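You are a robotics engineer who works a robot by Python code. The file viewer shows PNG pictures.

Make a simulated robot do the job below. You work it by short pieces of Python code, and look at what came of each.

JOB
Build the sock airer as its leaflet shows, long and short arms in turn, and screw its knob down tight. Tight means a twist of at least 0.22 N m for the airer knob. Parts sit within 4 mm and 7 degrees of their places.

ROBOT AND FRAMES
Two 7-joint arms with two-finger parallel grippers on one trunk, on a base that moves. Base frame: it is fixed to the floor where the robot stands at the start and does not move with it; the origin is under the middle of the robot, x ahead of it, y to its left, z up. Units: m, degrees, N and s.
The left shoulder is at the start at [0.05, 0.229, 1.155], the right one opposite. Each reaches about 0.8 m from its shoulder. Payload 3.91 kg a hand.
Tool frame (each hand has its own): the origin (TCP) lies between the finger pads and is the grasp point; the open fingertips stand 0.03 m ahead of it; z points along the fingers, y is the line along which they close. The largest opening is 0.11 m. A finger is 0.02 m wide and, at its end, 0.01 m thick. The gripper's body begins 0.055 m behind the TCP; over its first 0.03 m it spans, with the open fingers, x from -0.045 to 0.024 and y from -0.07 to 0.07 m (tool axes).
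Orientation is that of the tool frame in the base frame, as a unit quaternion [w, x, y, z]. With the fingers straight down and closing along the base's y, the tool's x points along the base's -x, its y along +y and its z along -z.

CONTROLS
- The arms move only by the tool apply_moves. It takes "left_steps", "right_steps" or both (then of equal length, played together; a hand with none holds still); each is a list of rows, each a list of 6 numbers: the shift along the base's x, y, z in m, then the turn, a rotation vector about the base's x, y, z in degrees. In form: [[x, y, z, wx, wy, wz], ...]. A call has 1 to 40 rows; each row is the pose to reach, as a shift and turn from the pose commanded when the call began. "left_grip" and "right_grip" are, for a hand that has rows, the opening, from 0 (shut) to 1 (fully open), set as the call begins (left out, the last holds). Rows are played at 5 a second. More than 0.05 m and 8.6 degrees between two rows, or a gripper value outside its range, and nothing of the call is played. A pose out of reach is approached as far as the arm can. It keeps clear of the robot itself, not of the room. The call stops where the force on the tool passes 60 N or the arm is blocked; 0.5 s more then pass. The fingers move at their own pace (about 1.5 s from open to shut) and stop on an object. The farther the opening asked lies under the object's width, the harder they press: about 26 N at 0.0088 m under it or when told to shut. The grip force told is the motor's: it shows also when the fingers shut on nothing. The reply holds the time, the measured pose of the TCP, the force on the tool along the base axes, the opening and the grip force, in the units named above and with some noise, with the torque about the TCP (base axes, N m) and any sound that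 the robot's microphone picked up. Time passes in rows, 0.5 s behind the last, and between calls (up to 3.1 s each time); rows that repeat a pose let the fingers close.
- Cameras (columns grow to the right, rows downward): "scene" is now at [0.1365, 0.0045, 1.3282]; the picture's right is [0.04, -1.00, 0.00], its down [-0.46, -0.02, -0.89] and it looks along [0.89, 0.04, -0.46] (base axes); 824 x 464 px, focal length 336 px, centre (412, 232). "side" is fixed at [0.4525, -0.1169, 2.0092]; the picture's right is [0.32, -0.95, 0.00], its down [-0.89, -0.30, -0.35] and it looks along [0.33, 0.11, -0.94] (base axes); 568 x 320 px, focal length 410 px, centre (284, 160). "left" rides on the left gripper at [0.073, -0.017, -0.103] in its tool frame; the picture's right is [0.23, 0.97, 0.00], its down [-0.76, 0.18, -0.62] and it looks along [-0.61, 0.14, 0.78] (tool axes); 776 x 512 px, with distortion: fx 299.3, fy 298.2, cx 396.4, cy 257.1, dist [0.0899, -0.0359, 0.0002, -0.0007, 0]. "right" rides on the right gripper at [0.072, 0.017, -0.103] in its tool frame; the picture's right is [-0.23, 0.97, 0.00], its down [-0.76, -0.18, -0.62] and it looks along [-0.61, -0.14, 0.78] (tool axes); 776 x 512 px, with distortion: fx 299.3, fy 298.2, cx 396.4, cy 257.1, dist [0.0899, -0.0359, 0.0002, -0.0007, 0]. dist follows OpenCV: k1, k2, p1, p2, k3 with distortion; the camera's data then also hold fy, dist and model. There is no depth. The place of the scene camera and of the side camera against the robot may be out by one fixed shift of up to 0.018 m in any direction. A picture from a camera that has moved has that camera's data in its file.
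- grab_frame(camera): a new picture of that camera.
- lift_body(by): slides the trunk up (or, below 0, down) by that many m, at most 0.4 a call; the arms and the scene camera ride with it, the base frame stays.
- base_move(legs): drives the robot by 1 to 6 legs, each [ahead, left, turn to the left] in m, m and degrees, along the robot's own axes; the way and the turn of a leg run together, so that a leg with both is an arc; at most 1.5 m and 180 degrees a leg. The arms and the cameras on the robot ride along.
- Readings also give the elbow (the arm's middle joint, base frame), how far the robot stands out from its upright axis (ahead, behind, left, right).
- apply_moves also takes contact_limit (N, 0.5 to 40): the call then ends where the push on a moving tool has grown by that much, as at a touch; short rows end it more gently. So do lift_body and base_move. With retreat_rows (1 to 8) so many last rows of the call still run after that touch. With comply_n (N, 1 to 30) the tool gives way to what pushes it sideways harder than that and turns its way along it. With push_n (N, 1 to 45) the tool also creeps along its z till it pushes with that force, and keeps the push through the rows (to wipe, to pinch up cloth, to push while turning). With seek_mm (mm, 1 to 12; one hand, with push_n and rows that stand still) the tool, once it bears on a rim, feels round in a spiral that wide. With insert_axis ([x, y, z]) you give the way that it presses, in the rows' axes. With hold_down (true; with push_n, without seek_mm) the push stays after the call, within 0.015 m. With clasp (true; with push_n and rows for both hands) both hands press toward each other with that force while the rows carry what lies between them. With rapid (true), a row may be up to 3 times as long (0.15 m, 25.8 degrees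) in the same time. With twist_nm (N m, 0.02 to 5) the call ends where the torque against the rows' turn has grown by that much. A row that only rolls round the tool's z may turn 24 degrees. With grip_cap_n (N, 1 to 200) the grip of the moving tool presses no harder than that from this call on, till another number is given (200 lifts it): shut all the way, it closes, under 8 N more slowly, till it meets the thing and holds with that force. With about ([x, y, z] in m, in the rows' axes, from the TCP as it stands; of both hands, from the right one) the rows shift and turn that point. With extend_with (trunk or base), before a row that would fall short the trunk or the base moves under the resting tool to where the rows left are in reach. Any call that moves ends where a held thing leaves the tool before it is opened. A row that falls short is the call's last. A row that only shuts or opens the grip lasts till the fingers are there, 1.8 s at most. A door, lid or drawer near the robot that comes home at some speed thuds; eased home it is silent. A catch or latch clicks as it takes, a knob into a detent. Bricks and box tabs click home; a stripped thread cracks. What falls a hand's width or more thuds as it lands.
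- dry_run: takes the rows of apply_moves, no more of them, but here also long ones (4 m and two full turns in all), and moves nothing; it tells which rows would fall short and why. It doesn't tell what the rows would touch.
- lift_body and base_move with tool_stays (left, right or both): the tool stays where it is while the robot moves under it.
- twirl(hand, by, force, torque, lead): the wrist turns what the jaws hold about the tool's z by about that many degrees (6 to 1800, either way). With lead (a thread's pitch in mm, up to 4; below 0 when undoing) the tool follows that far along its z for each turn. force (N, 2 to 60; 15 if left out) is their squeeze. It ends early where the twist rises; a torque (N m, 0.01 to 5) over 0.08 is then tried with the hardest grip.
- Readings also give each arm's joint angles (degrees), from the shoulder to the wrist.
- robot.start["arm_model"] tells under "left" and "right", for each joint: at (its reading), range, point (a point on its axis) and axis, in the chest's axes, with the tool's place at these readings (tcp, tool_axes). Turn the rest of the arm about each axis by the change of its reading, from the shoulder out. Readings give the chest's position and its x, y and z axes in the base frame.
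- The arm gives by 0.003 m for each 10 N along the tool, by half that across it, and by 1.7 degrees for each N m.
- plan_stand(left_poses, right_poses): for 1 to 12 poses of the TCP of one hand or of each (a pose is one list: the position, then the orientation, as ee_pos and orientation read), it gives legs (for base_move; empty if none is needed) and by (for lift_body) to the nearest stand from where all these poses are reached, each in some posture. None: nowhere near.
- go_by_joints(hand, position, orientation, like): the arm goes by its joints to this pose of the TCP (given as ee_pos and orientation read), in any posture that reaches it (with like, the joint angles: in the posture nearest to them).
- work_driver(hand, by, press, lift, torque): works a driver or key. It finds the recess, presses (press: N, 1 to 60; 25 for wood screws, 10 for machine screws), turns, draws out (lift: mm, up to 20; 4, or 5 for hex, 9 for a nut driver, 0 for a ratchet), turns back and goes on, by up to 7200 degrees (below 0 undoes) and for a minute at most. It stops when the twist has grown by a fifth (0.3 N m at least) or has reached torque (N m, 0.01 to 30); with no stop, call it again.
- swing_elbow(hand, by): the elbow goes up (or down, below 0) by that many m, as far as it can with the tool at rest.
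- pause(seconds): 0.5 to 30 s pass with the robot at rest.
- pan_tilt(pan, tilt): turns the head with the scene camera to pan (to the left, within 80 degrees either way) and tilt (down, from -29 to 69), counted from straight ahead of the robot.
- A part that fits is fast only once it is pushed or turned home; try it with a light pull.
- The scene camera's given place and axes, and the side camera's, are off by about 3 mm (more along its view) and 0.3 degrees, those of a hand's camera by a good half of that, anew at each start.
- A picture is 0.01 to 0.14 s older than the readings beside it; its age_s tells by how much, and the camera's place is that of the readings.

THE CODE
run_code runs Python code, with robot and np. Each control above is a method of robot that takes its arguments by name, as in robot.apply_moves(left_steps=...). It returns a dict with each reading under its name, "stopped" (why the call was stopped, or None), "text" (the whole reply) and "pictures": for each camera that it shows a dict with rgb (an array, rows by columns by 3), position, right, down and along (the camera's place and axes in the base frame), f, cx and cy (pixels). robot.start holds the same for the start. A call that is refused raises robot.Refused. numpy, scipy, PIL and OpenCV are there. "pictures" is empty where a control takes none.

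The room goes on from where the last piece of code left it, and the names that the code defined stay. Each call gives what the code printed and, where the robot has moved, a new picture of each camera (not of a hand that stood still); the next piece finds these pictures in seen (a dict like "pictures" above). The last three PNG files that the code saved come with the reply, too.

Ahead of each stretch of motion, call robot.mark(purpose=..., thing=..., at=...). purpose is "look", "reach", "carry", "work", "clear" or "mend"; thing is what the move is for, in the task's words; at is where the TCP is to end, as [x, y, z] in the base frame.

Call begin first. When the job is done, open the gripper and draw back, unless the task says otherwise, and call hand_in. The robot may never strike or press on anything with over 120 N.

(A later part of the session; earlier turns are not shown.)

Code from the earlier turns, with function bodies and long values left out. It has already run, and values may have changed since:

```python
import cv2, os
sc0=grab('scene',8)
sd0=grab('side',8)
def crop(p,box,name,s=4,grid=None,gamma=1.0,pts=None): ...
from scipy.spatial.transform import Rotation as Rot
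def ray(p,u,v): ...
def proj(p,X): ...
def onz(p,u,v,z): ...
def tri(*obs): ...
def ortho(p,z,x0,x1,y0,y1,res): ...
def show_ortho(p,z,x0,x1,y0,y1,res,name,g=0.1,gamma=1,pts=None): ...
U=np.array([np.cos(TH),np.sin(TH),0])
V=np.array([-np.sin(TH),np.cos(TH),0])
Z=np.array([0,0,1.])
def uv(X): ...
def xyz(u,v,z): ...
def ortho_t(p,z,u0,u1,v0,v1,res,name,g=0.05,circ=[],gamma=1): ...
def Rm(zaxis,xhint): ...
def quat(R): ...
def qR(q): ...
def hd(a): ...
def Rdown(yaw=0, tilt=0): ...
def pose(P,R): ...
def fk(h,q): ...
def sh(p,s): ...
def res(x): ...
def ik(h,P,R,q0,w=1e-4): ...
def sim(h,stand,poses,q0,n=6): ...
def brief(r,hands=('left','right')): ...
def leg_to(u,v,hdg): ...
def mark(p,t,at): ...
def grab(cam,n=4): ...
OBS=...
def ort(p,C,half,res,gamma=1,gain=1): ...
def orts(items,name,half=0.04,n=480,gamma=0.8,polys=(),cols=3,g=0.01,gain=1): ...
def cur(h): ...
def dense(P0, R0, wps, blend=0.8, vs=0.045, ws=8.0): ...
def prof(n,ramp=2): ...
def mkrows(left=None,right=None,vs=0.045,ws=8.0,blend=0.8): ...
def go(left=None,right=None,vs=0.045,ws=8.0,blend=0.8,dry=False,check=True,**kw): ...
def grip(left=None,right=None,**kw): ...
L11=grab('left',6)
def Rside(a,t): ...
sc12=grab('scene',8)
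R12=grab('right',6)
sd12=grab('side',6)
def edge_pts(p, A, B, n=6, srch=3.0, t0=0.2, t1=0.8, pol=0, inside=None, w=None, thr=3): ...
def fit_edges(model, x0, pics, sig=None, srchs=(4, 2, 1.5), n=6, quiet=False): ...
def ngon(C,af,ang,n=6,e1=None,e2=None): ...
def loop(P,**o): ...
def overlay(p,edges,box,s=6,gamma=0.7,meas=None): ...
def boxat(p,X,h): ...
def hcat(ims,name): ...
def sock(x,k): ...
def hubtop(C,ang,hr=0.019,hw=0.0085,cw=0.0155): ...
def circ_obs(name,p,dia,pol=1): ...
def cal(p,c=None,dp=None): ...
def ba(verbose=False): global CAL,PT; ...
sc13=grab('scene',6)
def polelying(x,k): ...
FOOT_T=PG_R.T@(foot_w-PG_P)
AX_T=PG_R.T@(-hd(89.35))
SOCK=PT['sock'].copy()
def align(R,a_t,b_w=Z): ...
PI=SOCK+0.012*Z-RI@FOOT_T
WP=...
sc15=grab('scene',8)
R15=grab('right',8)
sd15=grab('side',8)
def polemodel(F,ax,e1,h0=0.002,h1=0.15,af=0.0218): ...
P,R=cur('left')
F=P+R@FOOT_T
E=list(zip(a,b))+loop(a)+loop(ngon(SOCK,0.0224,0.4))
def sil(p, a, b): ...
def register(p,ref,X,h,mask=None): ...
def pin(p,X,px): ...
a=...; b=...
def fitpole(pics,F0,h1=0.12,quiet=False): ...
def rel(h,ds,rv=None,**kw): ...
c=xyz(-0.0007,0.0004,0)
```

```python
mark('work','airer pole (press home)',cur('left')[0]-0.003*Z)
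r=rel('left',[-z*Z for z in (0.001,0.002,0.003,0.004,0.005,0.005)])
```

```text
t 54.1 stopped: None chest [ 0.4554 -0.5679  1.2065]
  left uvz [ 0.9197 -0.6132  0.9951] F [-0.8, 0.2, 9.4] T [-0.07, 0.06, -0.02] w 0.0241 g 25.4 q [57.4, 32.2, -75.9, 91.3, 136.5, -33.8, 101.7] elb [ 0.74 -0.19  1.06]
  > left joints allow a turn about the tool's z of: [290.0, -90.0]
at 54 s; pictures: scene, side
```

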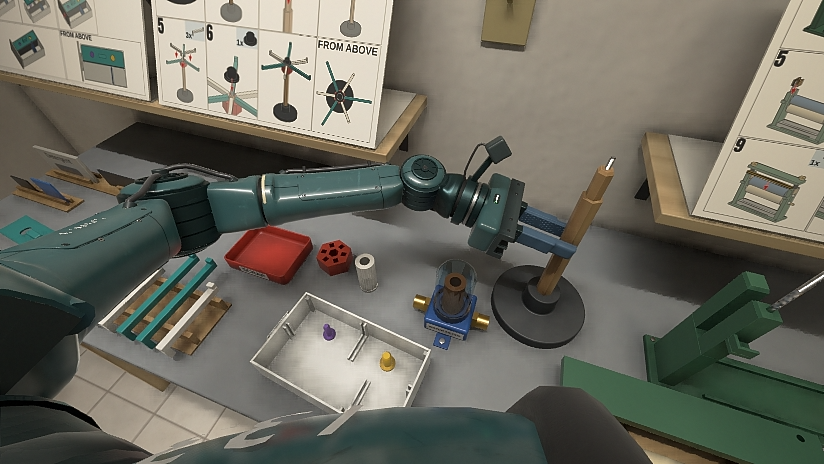

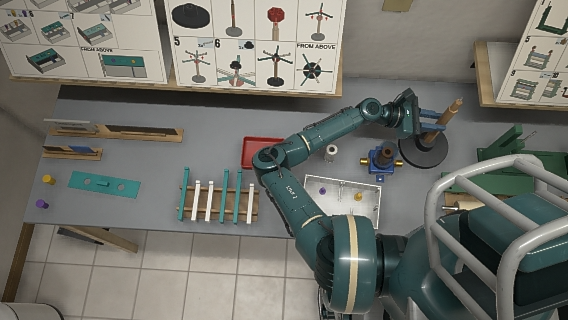

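```python
r=rel('left',[-z*Z for z in (0.0015,0.003,0.003)])
sA=grab('scene',6);LA=grab('left',3)
mark('work','airer pole (light pull)',cur('left')[0]+0.002*Z)
r=rel('left',[z*Z for z in (0.004,0.008,0.0095,0.011,0.011)])
sB=grab('scene',6)
hcat([overlay(cal(p),[],(560,140,640,270),7) for p in (sA,sB)],'a.png')
```

```text
t 54.8 stopped: None chest [ 0.4552 -0.5678  1.2066]
  left uvz [ 0.9199 -0.6143  0.9949] F [-0.8, 1.0, 14.1] T [-0.23, 0.02, -0.03] w 0.0241 g 26.0 q [56.9, 31.9, -75.5, 91.0, 136.6, -33.8, 101.1] elb [ 0.74 -0.19  1.06]
  > left joints allow a turn about the tool's z of: [290.0, -90.0]
t 55.9 stopped: None chest [ 0.4565 -0.5682  1.2052]
  left uvz [ 0.9188 -0.613   0.9979] F [-0.5, -0.4, -0.3] T [-0.1, -0.06, 0.02] w 0.0241 g 25.9 q [58.0, 32.5, -76.2, 92.0, 136.0, -33.4, 102.8] elb [ 0.74 -0.19  1.07]
  > left joints allow a turn about the tool's z of: [290.0, -90.0]
at 56 s; pictures: scene, side, a.png
```

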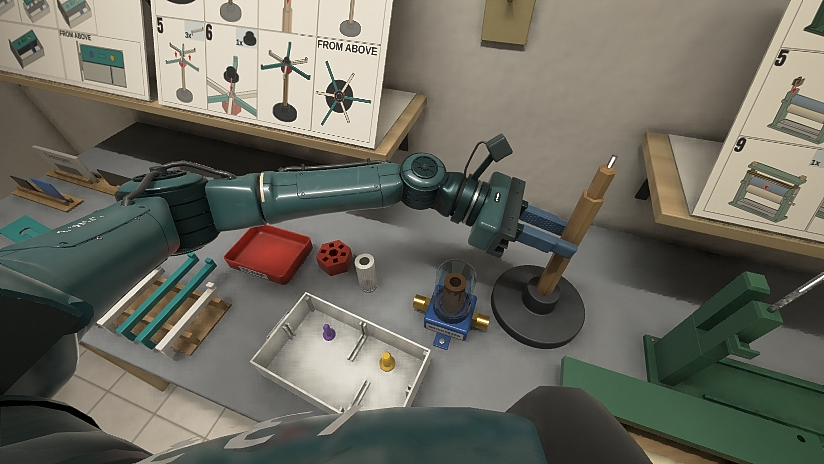

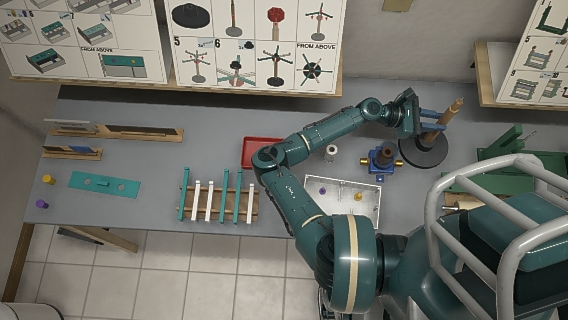

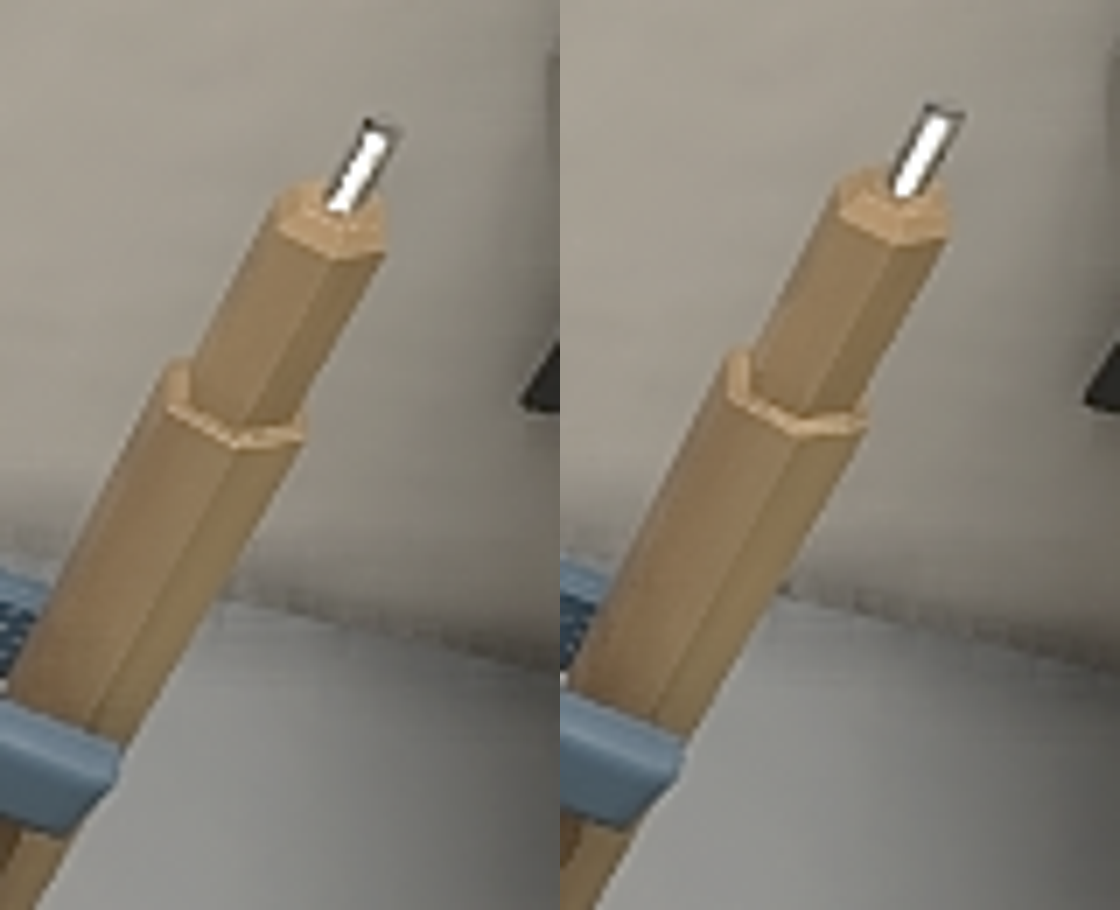

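```python
# disc and boss heights from the still pictures
def arcs(p,C,r,z,near=True,span=70,**o):
    d=p['position']-C;a0=np.degrees(np.arctan2(d@V,d@U))+(0 if near else 180)
    A=np.arange(a0-span,a0+span,6);Cz=C*[1,1,0]+z*Z
    return [(Cz+r*hd(a),Cz+r*hd(a+2),dict(n=1,t0=.5,t1=.5,thr=1.2,**o)) for a in A]
cp=[cal(p) for p in (L11,sc12,R12,sd12)]
def bm(x,k): p=cp[k];return arcs(p,SOCK,x[0],x[1],True,60)+arcs(p,SOCK,x[0],x[2],False,85)
x=fit_edges(bm,[0.075,0.821,0.837],cp,srchs=(3,2,1.5));print('disc r, bottom, top',x,'boss top',SOCK[2])
# shoulder height at hover and when pressed; foot by brightness against the dark socket
register(sA,sc12,SOCK,55);register(sB,sc12,SOCK,55)
def topm(p,x):
    C=xyz(x[0],x[1],x[2]);E=[]
    a,b=polemodel(C,Z,hd(0.8),-0.035,0,0.0214);s,f=sil(p,a,b)
    E+=[(a[i],b[i],dict(n=10)) for i in s]
    a2,b2=polemodel(C,Z,hd(0.8),0,x[3],x[4]);s2,f2=sil(p,a2,b2)
    E+=[(a2[i],b2[i],dict(n=10,t0=.4)) for i in s2]
    E+=[(b[i],b[(i+1)%6],dict(n=4,inside=C+.01*Z,pol=-1)) for i in f]+[(b2[i],b2[(i+1)%6],dict(n=4)) for i in range(6)]
    return E
cq=[cal(sc15),cal(sd15)]
x1=fit_edges(lambda x,k:topm(cq[k],x),[0.9205,-0.638,1.134,0.04,0.0155],cq,srchs=(3,2,1.2));print('hover',x1)
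ims=[overlay(p,topm(p,x1),boxat(p,xyz(*x1[:3])+.02*Z,45),5,meas=k) for k,p in enumerate(cq)]
cq=[cal(sA)]
x2=fit_edges(lambda x,k:topm(cq[k],x),x1+[-0.0007,0.0004,-0.06,0,0],cq,sig=[.0003,1,1,.0001,.0001],srchs=(3,2,1.2));print('pressed',x2)
ims+=[overlay(cq[0],topm(cq[0],x2),boxat(cq[0],xyz(*x2[:3])+.02*Z,45),5,meas=0)];hcat(ims,'a.png')
cq=[cal(sc15),cal(R15)]
def fm(x,k):
    F=xyz(0.9209,-0.6366,x[0]);a,b=polemodel(F,Z,hd(0.9),0,.1,0.0214);s,f=sil(cq[k],a,b)
    return [(a[i],a[(i+1)%6],dict(inside=F+.03*Z,n=5,pol=-1,thr=8)) for i in f]
print('foot',fit_edges(fm,[0.894],cq,srchs=(2,1.5)))
```

```text
n 196 rms px 0.12 med 0.09
disc r, bottom, top [0.0749 0.8212 0.8388] boss top 0.8758901100125506
scene cc 0.86 [ 0.3811 -0.0227] [-0.0002  0.0002 -0.0001]
scene cc 0.85 [0.3326 0.0745] [-0.0002  0.0002 -0.0001]
n 139 rms px 0.27 med 0.13
hover [ 0.9212 -0.638   1.1328  0.0393  0.0158]
n 74 rms px 0.31 med 0.22
pressed [ 0.9206 -0.6376  1.0717  0.0381  0.0159]
n 24 rms px 0.22 med 0.14
foot [0.8952]
at 56 s; pictures: a.png
```

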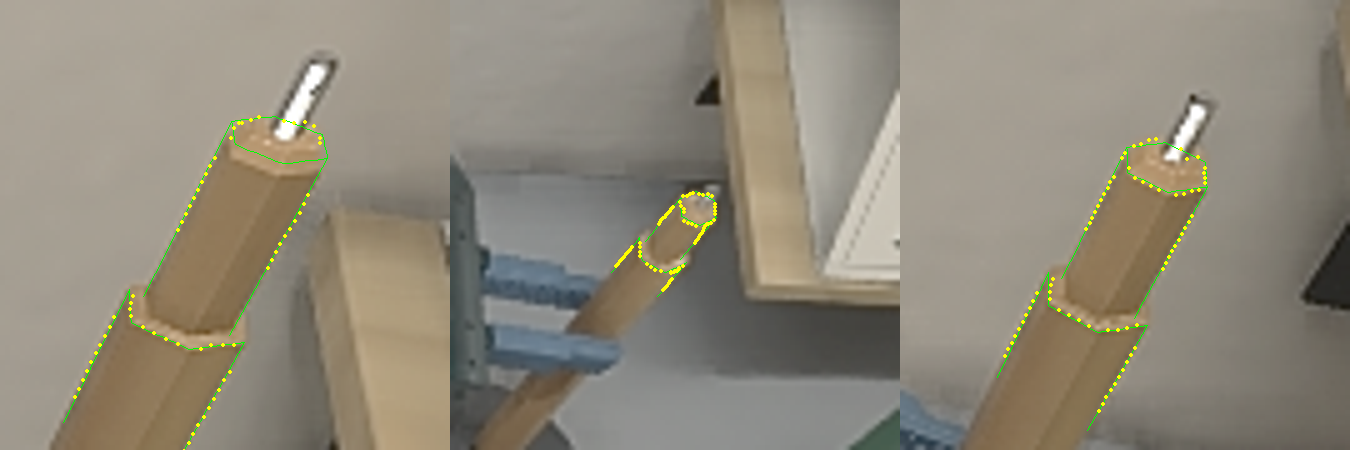

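```python
mark('work','airer pole (press home)',cur('left')[0]-0.005*Z)
r=rel('left',[-z*Z for z in (0.003,0.006,0.009,0.012,0.015,0.018,0.018)])
sC=grab('scene',6);LC=grab('left',3);register(sC,sc12,SOCK,55)
cq=[cal(sC)]
x3=fit_edges(lambda x,k:topm(cq[k],x),x2,cq,sig=[.0003,1,1,.0001,.0001],srchs=(3,2,1.2));print('pressed',x3)
hcat([overlay(cal(p),[],(300,0,560,320),3) for p in (LA,LC)],'a.png')
```

```text
t 57.7 stopped: None chest [ 0.4551 -0.5671  1.2054]
  left uvz [ 0.9196 -0.6155  0.9912] F [-0.3, 0.7, 18.0] T [-0.41, -0.06, -0.01] w 0.0242 g 26.0 q [55.6, 31.4, -74.6, 90.2, 136.6, -34.4, 99.9] elb [ 0.74 -0.19  1.05]
  > left joints allow a turn about the tool's z of: [280.0, -90.0]
scene cc 0.86 [ 0.3638 -0.0885] [-0.0002  0.0002 -0.0002]
n 71 rms px 0.28 med 0.18
pressed [ 0.9206 -0.6391  1.0715  0.0378  0.016 ]
at 58 s; pictures: scene, left, side, a.png
```

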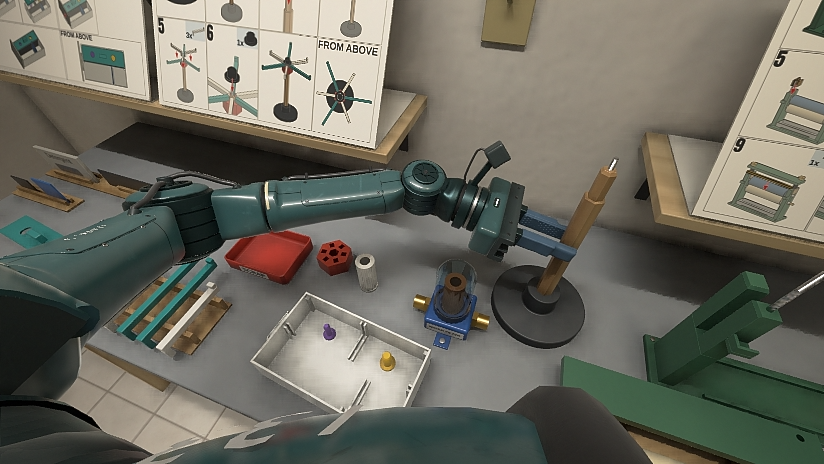

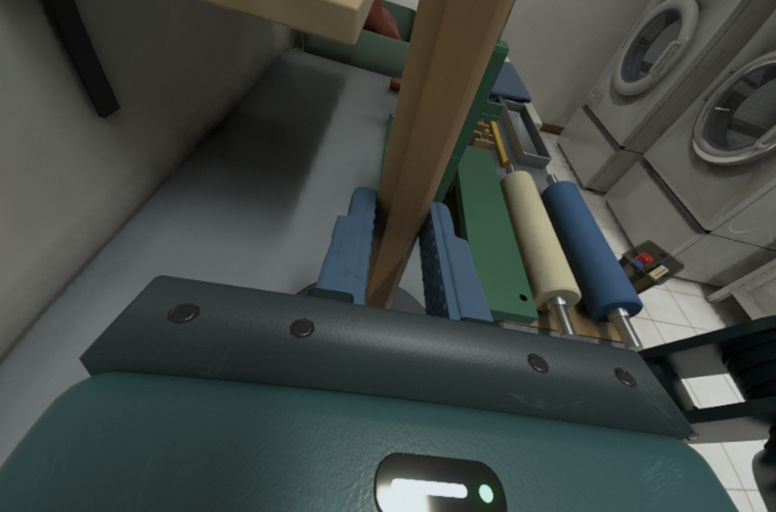

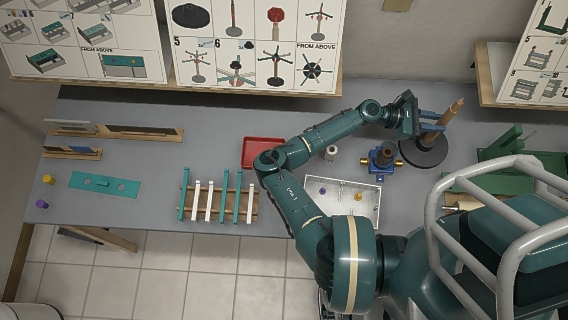

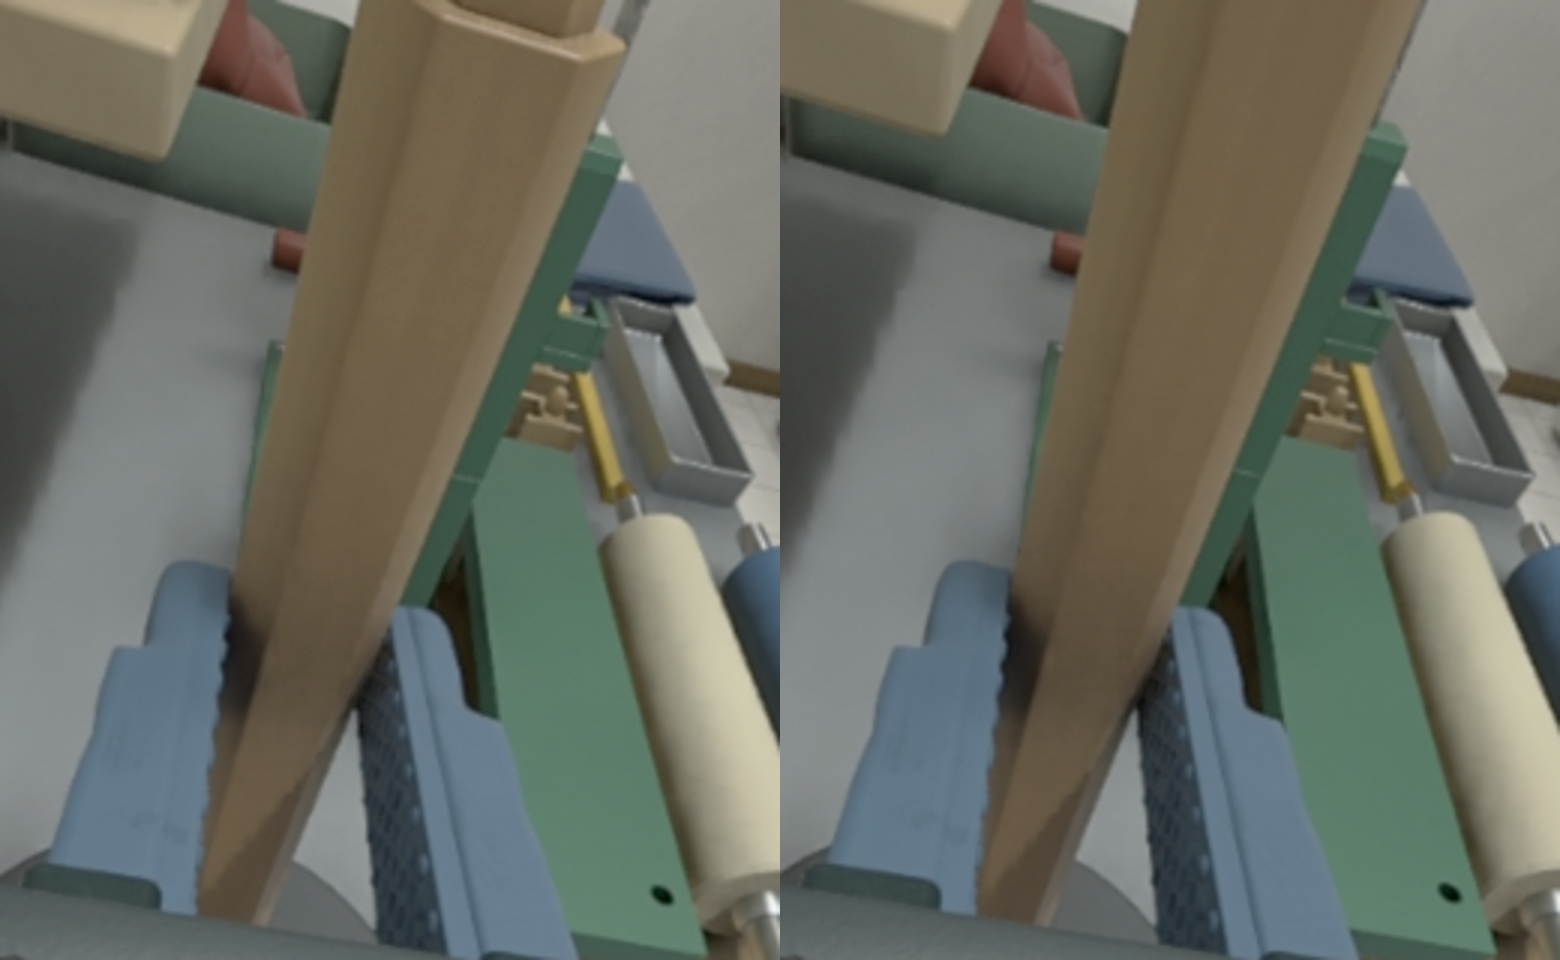

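```python
mark('work','airer pole (light pull)',cur('left')[0]+0.002*Z)
r=rel('left',[z*Z for z in (0.004,0.008,0.011,0.0135,0.0135,0.0135)])
sD=grab('scene',6);register(sD,sc12,SOCK,55);cq=[cal(sD)]
x4=fit_edges(lambda x,k:topm(cq[k],x),x2+[0,0,.001,0,0],cq,sig=[.0003,1,1,.0001,.0001],srchs=(3,2,1.2));print('pulled',x4)
```

```text
t 59.0 stopped: None chest [ 0.4568 -0.5675  1.2046]
  left uvz [ 0.9192 -0.6137  0.9939] F [-1.1, 0.1, -1.3] T [-0.05, 0.0, -0.02] w 0.0241 g 26.2 q [57.4, 32.0, -75.9, 91.4, 135.5, -33.7, 102.5] elb [ 0.74 -0.19  1.06]
  > left_mean force: [-0.11, -0.79, -1.16]
  > right_mean force: [-0.23, -0.13, -0.49]
  > left joints allow a turn about the tool's z of: [290.0, -90.0]
scene cc 0.86 [0.2949 0.0895] [-0.0001  0.0002 -0.0001]
n 71 rms px 0.27 med 0.15
pulled [ 0.9206 -0.638   1.0752  0.0377  0.0159]
at 59 s; pictures: scene, left, side
```

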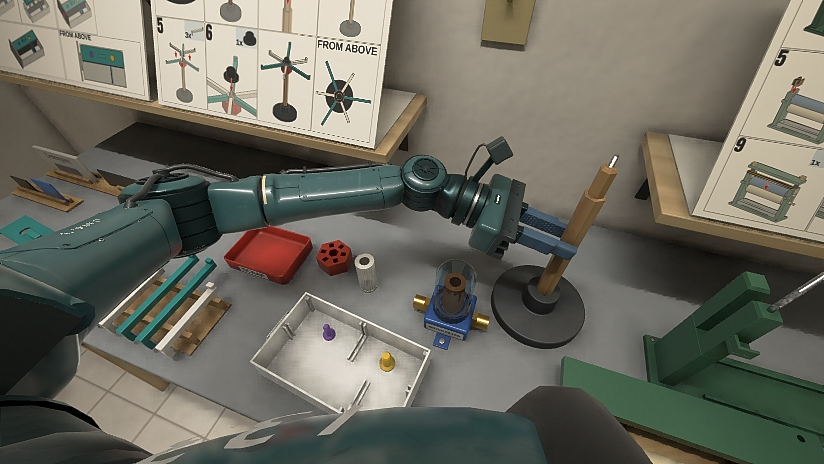

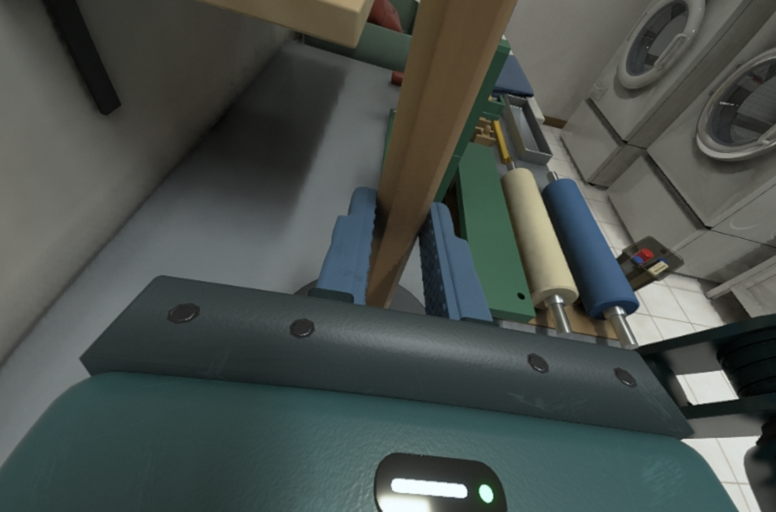

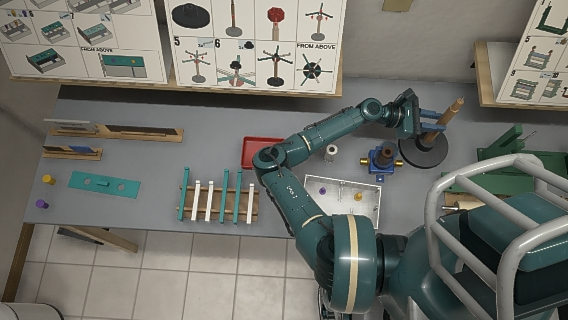

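```python
mark('work','airer pole (press home by its shoulder)',cur('left')[0]*[1,1,0]+1.088*Z)
r=rel('left',[-0.004*Z])
r=grip(left=0.36)
P,R=cur('left')
r=go(left=[(P*[1,1,0]+1.0905*Z-0.004*V,None)],vs=0.035)
r=grip(left=0)
sE=grab('scene',6)
hcat([overlay(cal(sE),[],(520,130,650,260),7)],'a.png')
```

```text
t 59.7 stopped: None chest [ 0.4566 -0.5675  1.2047]
  left uvz [ 0.9198 -0.6134  0.99  ] F [0.4, -0.2, 1.1] T [-0.08, -0.04, 0.0] w 0.0241 g 25.8 q [56.7, 31.9, -75.5, 91.1, 135.6, -33.9, 101.7] elb [ 0.74 -0.19  1.06]
  > left joints allow a turn about the tool's z of: [290.0, -90.0]
t 60.2 stopped: None chest [ 0.4567 -0.5675  1.2047]
  left uvz [ 0.9202 -0.6135  0.9892] F [0.1, -0.2, -0.7] T [0.01, -0.02, 0.0] w 0.0393 g 0.1 q [56.5, 31.9, -75.4, 90.9, 135.6, -34.0, 101.6] elb [ 0.74 -0.19  1.06]
  > left_mean force: [-0.16, 0.06, 0.09]
  > right_mean force: [0.16, -0.2, 0.07]
  > left joints allow a turn about the tool's z of: [290.0, -90.0]
t 61.9 stopped: None chest [ 0.4567 -0.5674  1.2051]
  left uvz [ 0.9176 -0.6158  1.0912] F [0.5, 0.0, 0.3] T [0.01, -0.02, -0.01] w 0.0393 g 0.0 q [71.1, 34.9, -78.6, 99.0, 135.6, -31.1, 116.9] elb [ 0.76 -0.18  1.12]
  > left joints allow a turn about the tool's z of: [300.0, -70.0]
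t 62.6 stopped: None chest [ 0.4567 -0.5675  1.2051]
  left uvz [ 0.9176 -0.6159  1.0912] F [0.8, 0.4, 0.6] T [-0.04, -0.03, 0.0] w 0.0173 g 26.2 q [71.1, 34.9, -78.6, 98.9, 135.6, -31.1, 116.9] elb [ 0.76 -0.18  1.12]
  > left_mean force: [0.44, -0.28, 0.11]
  > right_mean force: [-0.28, 0.1, -0.43]
  > left joints allow a turn about the tool's z of: [300.0, -70.0]
at 63 s; pictures: scene, left, side, a.png
```

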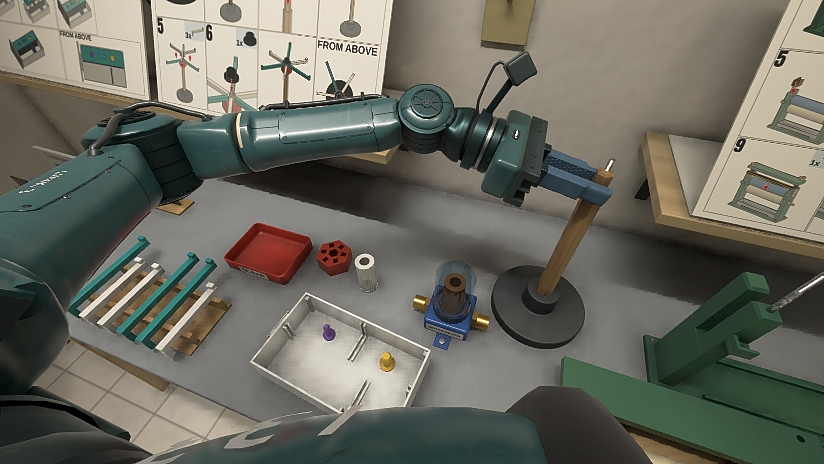

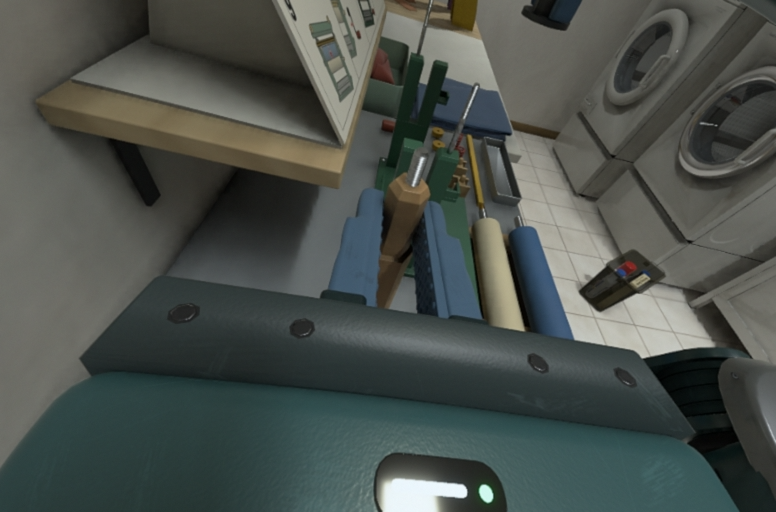

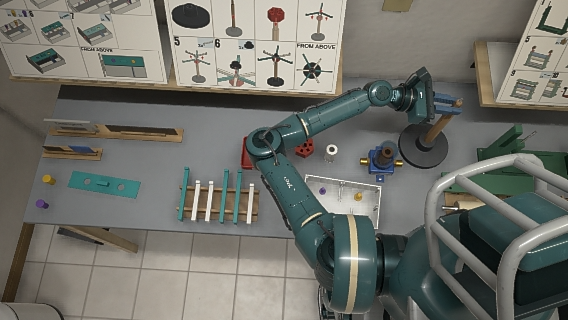

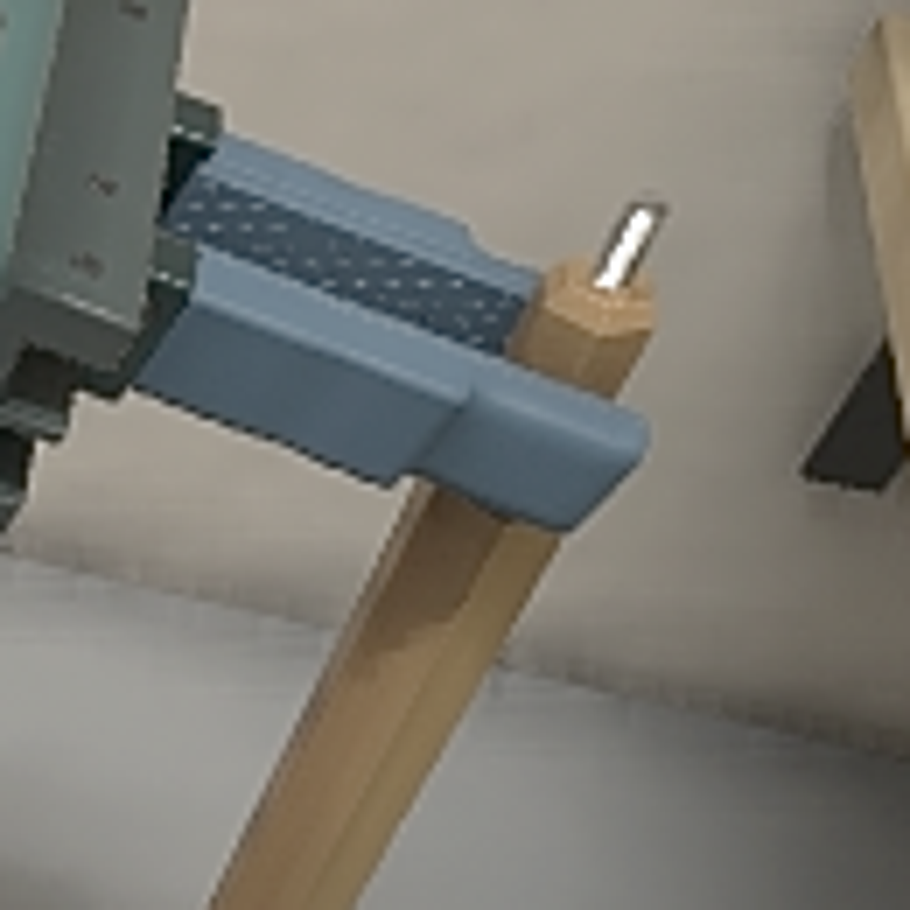

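```python
c=0.002*U
r=rel('left',[c+z*Z for z in (0.008,0.015,0.010,0.004,-0.001,-0.006,-0.011,-0.016,-0.020,-0.023,-0.023)])
sF=grab('scene',6)
hcat([overlay(cal(p),[],(570,140,640,230),8) for p in (sE,sF)],'a.png')
```

```text
t 65.0 stopped: None chest [ 0.4541 -0.5656  1.206 ]
  left uvz [ 0.9185 -0.6187  1.0862] F [-1.3, 0.7, 31.4] T [-0.68, 0.09, -0.06] w 0.0174 g 26.0 q [67.2, 33.7, -75.7, 97.1, 136.4, -31.9, 113.1] elb [ 0.76 -0.18  1.11]
  > left joints allow a turn about the tool's z of: [300.0, -80.0]
at 65 s; pictures: scene, left, side, a.png
```

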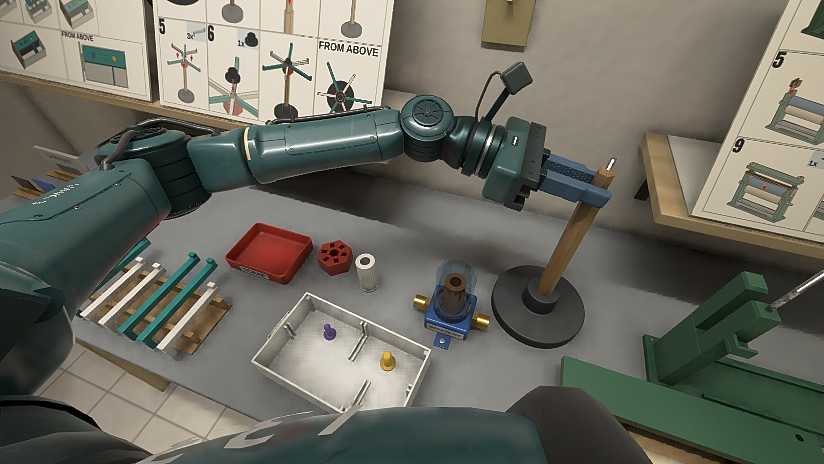

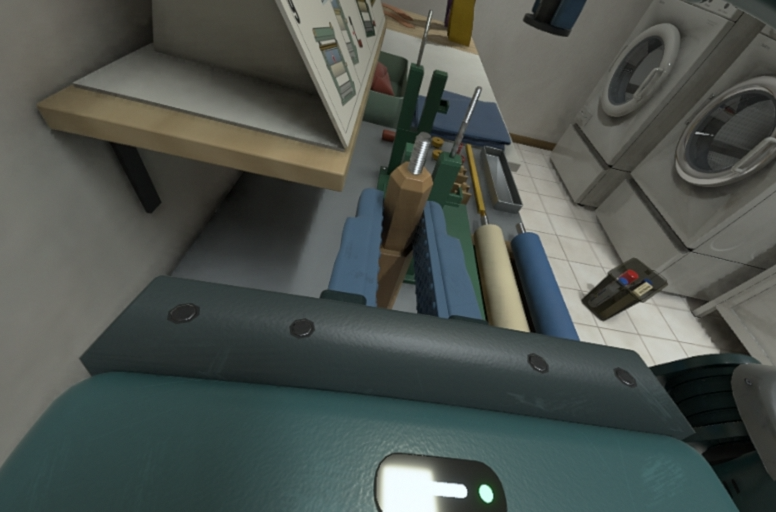

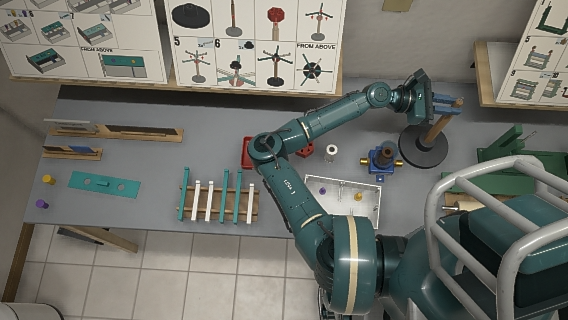

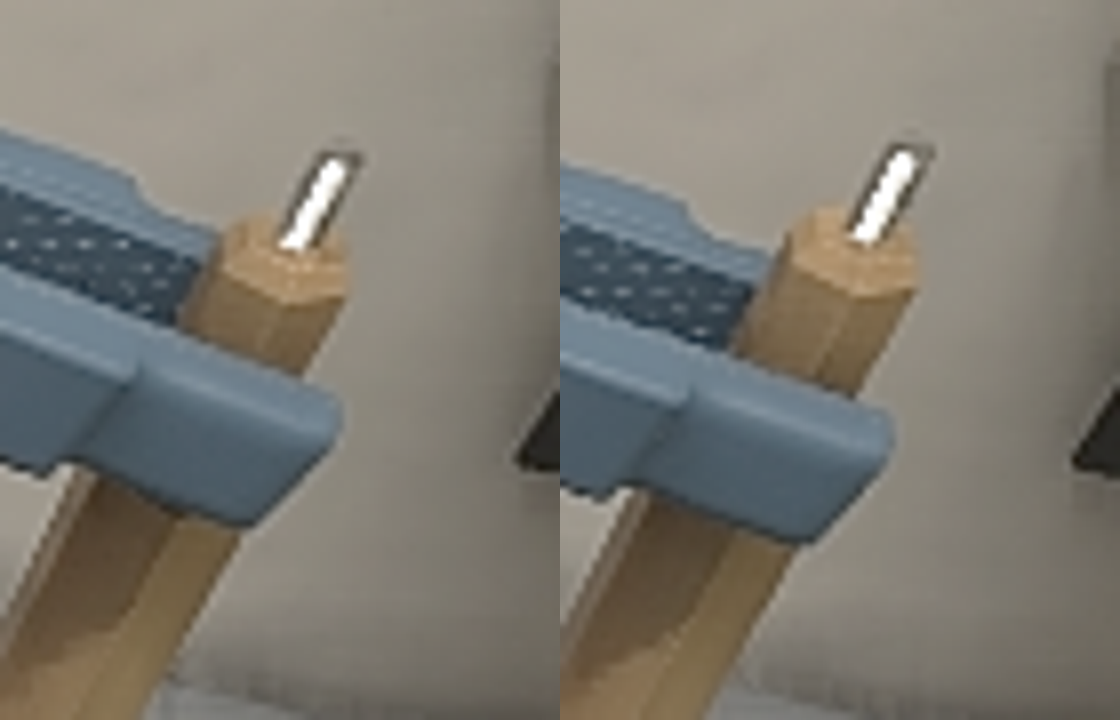

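```python
mark('work','airer pole (light pull)',cur('left')[0]+0.002*Z)
r=rel('left',[z*Z for z in (0.007,0.014,0.018,0.0198,0.0198,0.0198)])
sG=grab('scene',6);register(sG,sc12,SOCK,55);cq=[cal(sG)]
hcat([overlay(cal(p),[],(570,140,640,230),8) for p in (sE,sG)],'a.png')
```

```text
t 66.2 stopped: None chest [ 0.4565 -0.5673  1.2052]
  left uvz [ 0.9215 -0.6188  1.0871] F [-0.3, -1.6, -1.3] T [-0.23, 0.05, -0.04] w 0.0174 g 26.3 q [69.6, 34.2, -77.3, 97.7, 135.1, -32.0, 116.4] elb [ 0.76 -0.18  1.12]
  > left_mean force: [-0.48, -0.82, -0.51]
  > right_mean force: [-0.04, 0.16, -0.62]
  > left joints allow a turn about the tool's z of: [300.0, -70.0]
scene cc 0.96 [0.2336 0.1741] [-0.0002  0.0002 -0.0002]
at 66 s; pictures: scene, left, side, a.png
```

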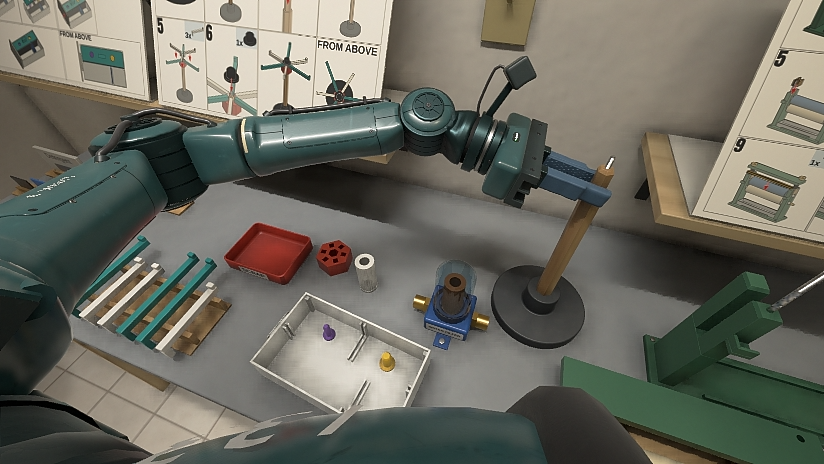

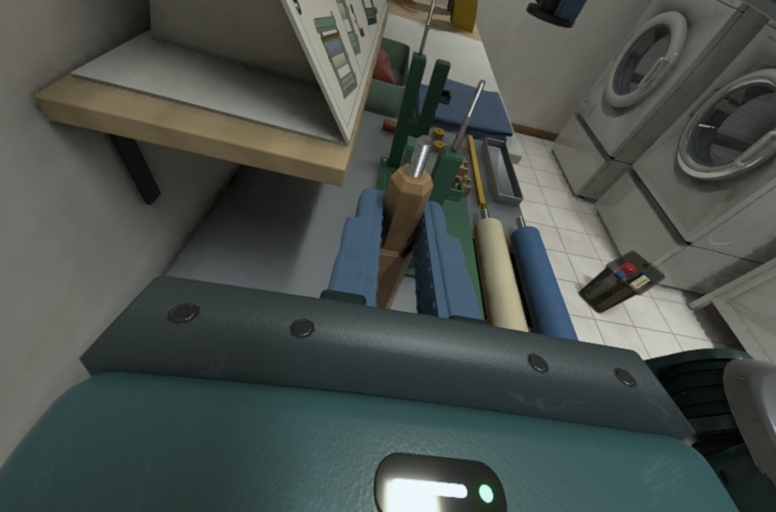

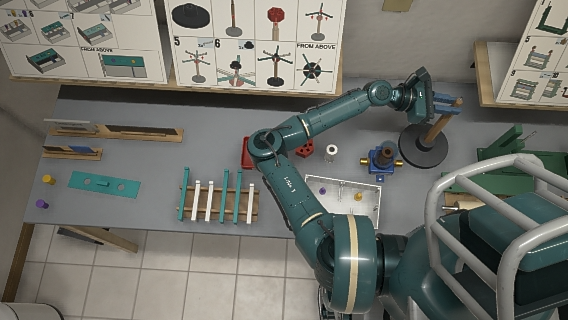

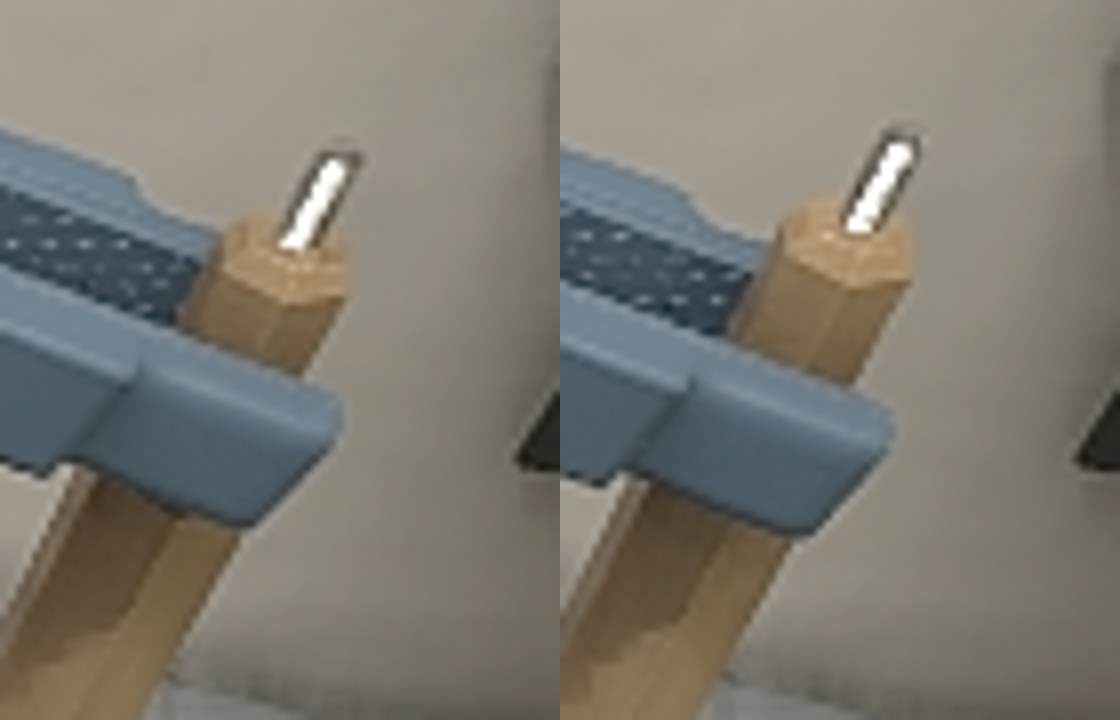

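```python
import itertools
def boxpts(x,y,z,n=4): return np.array(list(itertools.product(np.linspace(*x,n),np.linspace(*y,n),np.linspace(*z,n))))
def handpts(w,side=-1):
    return np.r_[boxpts((-.01,.01),(w/2,w/2+.017),(-.055,.03),3),boxpts((-.01,.01),(-w/2-.017,-w/2),(-.055,.03),3),boxpts((-.045,.03),(-.075,.075),(-.105,-.055),6),boxpts((.055,.1),(side*.017-.022,side*.017+.022),(-.14,-.088))]
def dbox(Q,lo,hi): return np.linalg.norm(np.maximum(np.maximum(np.array(lo)-Q,Q-np.array(hi)),0),axis=1)
def dcyl(Q,u,v,rad,z): return np.hypot(np.maximum(np.hypot(Q[:,0]-u,Q[:,1]-v)-rad,0),np.maximum(Q[:,2]-z,0))
def dleaf(Q,v0,v1):
    a=np.array([.962,1.043]);b=np.array([1.14,1.34]);q=Q[:,[0,2]];t=np.clip((q-a)@(b-a)/((b-a)@(b-a)),0,1)
    return np.hypot(np.linalg.norm(q-a-t[:,None]*(b-a),axis=1),np.maximum(np.maximum(v0-Q[:,1],Q[:,1]-v1),0))
OB={'shelf1':lambda Q:dbox(Q,(.958,-.36,1.02),(1.16,.6,1.045)),'shelf2':lambda Q:dbox(Q,(.955,-1.3,1.02),(1.16,-.724,1.045)),'leaf1':lambda Q:dleaf(Q,-.34,.6),'leaf2':lambda Q:dleaf(Q,-1.3,-.76),
'filter':lambda Q:dcyl(Q,.853,-.503,.03,.947),'sleeve':lambda Q:dcyl(Q,.8635,-.349,.017,.894),'pole':lambda Q:dcyl(Q,.92,-.637,.012,1.128),'pin':lambda Q:dcyl(Q,.86,-.825,.005,1.09),'rhand':lambda Q:dbox(Q,(.68,-1.05,1.12),(.86,-.85,1.42))}
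def clear(wps,w,extra=None,h='left',start=None,skip=0):
    A,_=dense(*(start or cur(h)),wps);H=handpts(w,-1 if h=='left' else 1)
    if extra is not None: H=np.r_[H,extra]
    best={}
    for i,a in enumerate(A[::10]):
        if i*10<skip*len(A): continue
        R=Rot.from_quat(a[3:]).as_matrix();M=np.stack([U,V,Z],1);Q=(a[:3]+H@R.T)@M;W=((a[:3]-0.19*R[:,2])@M)[None]
        for n,f in OB.items():
            d=min(f(Q).min(),f(W).min()-0.06)
            if d<best.get(n,(9,))[0]: best[n]=(round(float(d),3),round(i*10/len(A),2))
    print({k:v for k,v in best.items() if v[0]<0.06})
HUB=PT['hub'].copy();RH=Rdown(9.5,15);PH=HUB*[1,1,0]+0.840*Z-0.0197*RH[:,2]
P,R=cur('left')
WP=[(P+xyz(-0.003,0.04,0.025),R),(xyz(0.845,-0.44,1.08),Rdown(55,-30)),(xyz(0.845,-0.29,0.99),RH),(PH-0.06*RH[:,2],RH)]
clear(WP+[(PH,RH)],0.072,skip=0.08);go(left=WP,dry=True);print(uv(PH))
```

```text
{'shelf1': (0.057, 0.92), 'leaf1': (0.048, 0.11), 'sleeve': (0.006, 0.91), 'pole': (0.031, 0.08)}
DRY 21 every row is in reach
[ 0.8835 -0.2695  0.859 ]
at 66 s; pictures: scene, side
```

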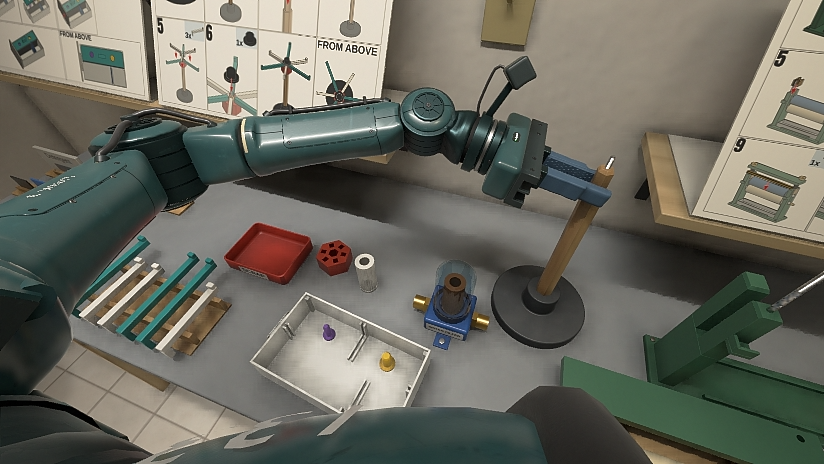

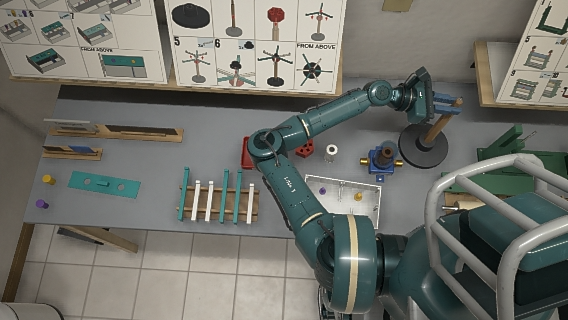

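```python
RH=Rdown(-50.5,15);PH=HUB*[1,1,0]+0.840*Z-0.0197*RH[:,2]
WP=[(P+xyz(-0.003,0.04,0.025),R),(xyz(0.845,-0.44,1.08),Rdown(45,-25)),(xyz(0.85,-0.29,1.0),Rdown(-25,10)),(PH-0.06*RH[:,2],RH)]
clear(WP+[(PH,RH)],0.072,skip=0.08)
mark('clear','airer pole',P+xyz(0,0.04,0.025))
r=grip(left=0.65)
L16=grab('left',6)
mark('reach','airer hub',PH)
r=go(left=WP,vs=0.045)
L17=grab('left',6);sc17=grab('scene',8);R17=grab('right',6);sd17=grab('side',6)
x=fit_edges(lambda x,k:hubtop(xyz(x[0],x[1],0.8513),*x[2:]),[0.8886,-0.2686,9.5,.019,.0088,.016],[cal(L17)],srchs=(5,2,1));print(x)
overlay(cal(L17),hubtop(xyz(x[0],x[1],0.8513),*x[2:]),boxat(cal(L17),HUB,80),6,meas=0).save('a.png')
```

```text
{'shelf1': (0.014, 0.95), 'leaf1': (0.024, 0.93), 'sleeve': (0.022, 0.99), 'pole': (0.033, 0.08)}
t 67.2 stopped: None chest [ 0.4565 -0.5672  1.2053]
  left uvz [ 0.9209 -0.6166  1.0877] F [0.5, -0.2, 0.4] T [0.0, 0.0, -0.03] w 0.0715 g 0.0 q [70.2, 34.4, -77.8, 98.0, 134.6, -31.9, 116.9] elb [ 0.76 -0.18  1.12]
  > left_mean force: [-0.07, -0.31, -0.16]
  > right_mean force: [-0.16, -0.09, -0.28]
  > left joints allow a turn about the tool's z of: [300.0, -70.0]
t 72.7 stopped: None chest [ 0.4565 -0.5671  1.2054]
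  left uvz [ 0.875  -0.2539  0.9156] F [0.4, -0.1, 0.9] T [0.01, -0.02, -0.03] w 0.0715 g 0.0 q [76.6, 73.3, -94.6, 111.8, 82.7, -61.0, -11.6] elb [ 0.61 -0.05  1.18]
  > left joints allow a turn about the tool's z of: [160.0, -180.0]
n 108 rms px 0.29 med 0.26
[ 0.889  -0.2697  9.4739  0.0191  0.0091  0.0164]
at 73 s; pictures: scene, left, side, a.png
```

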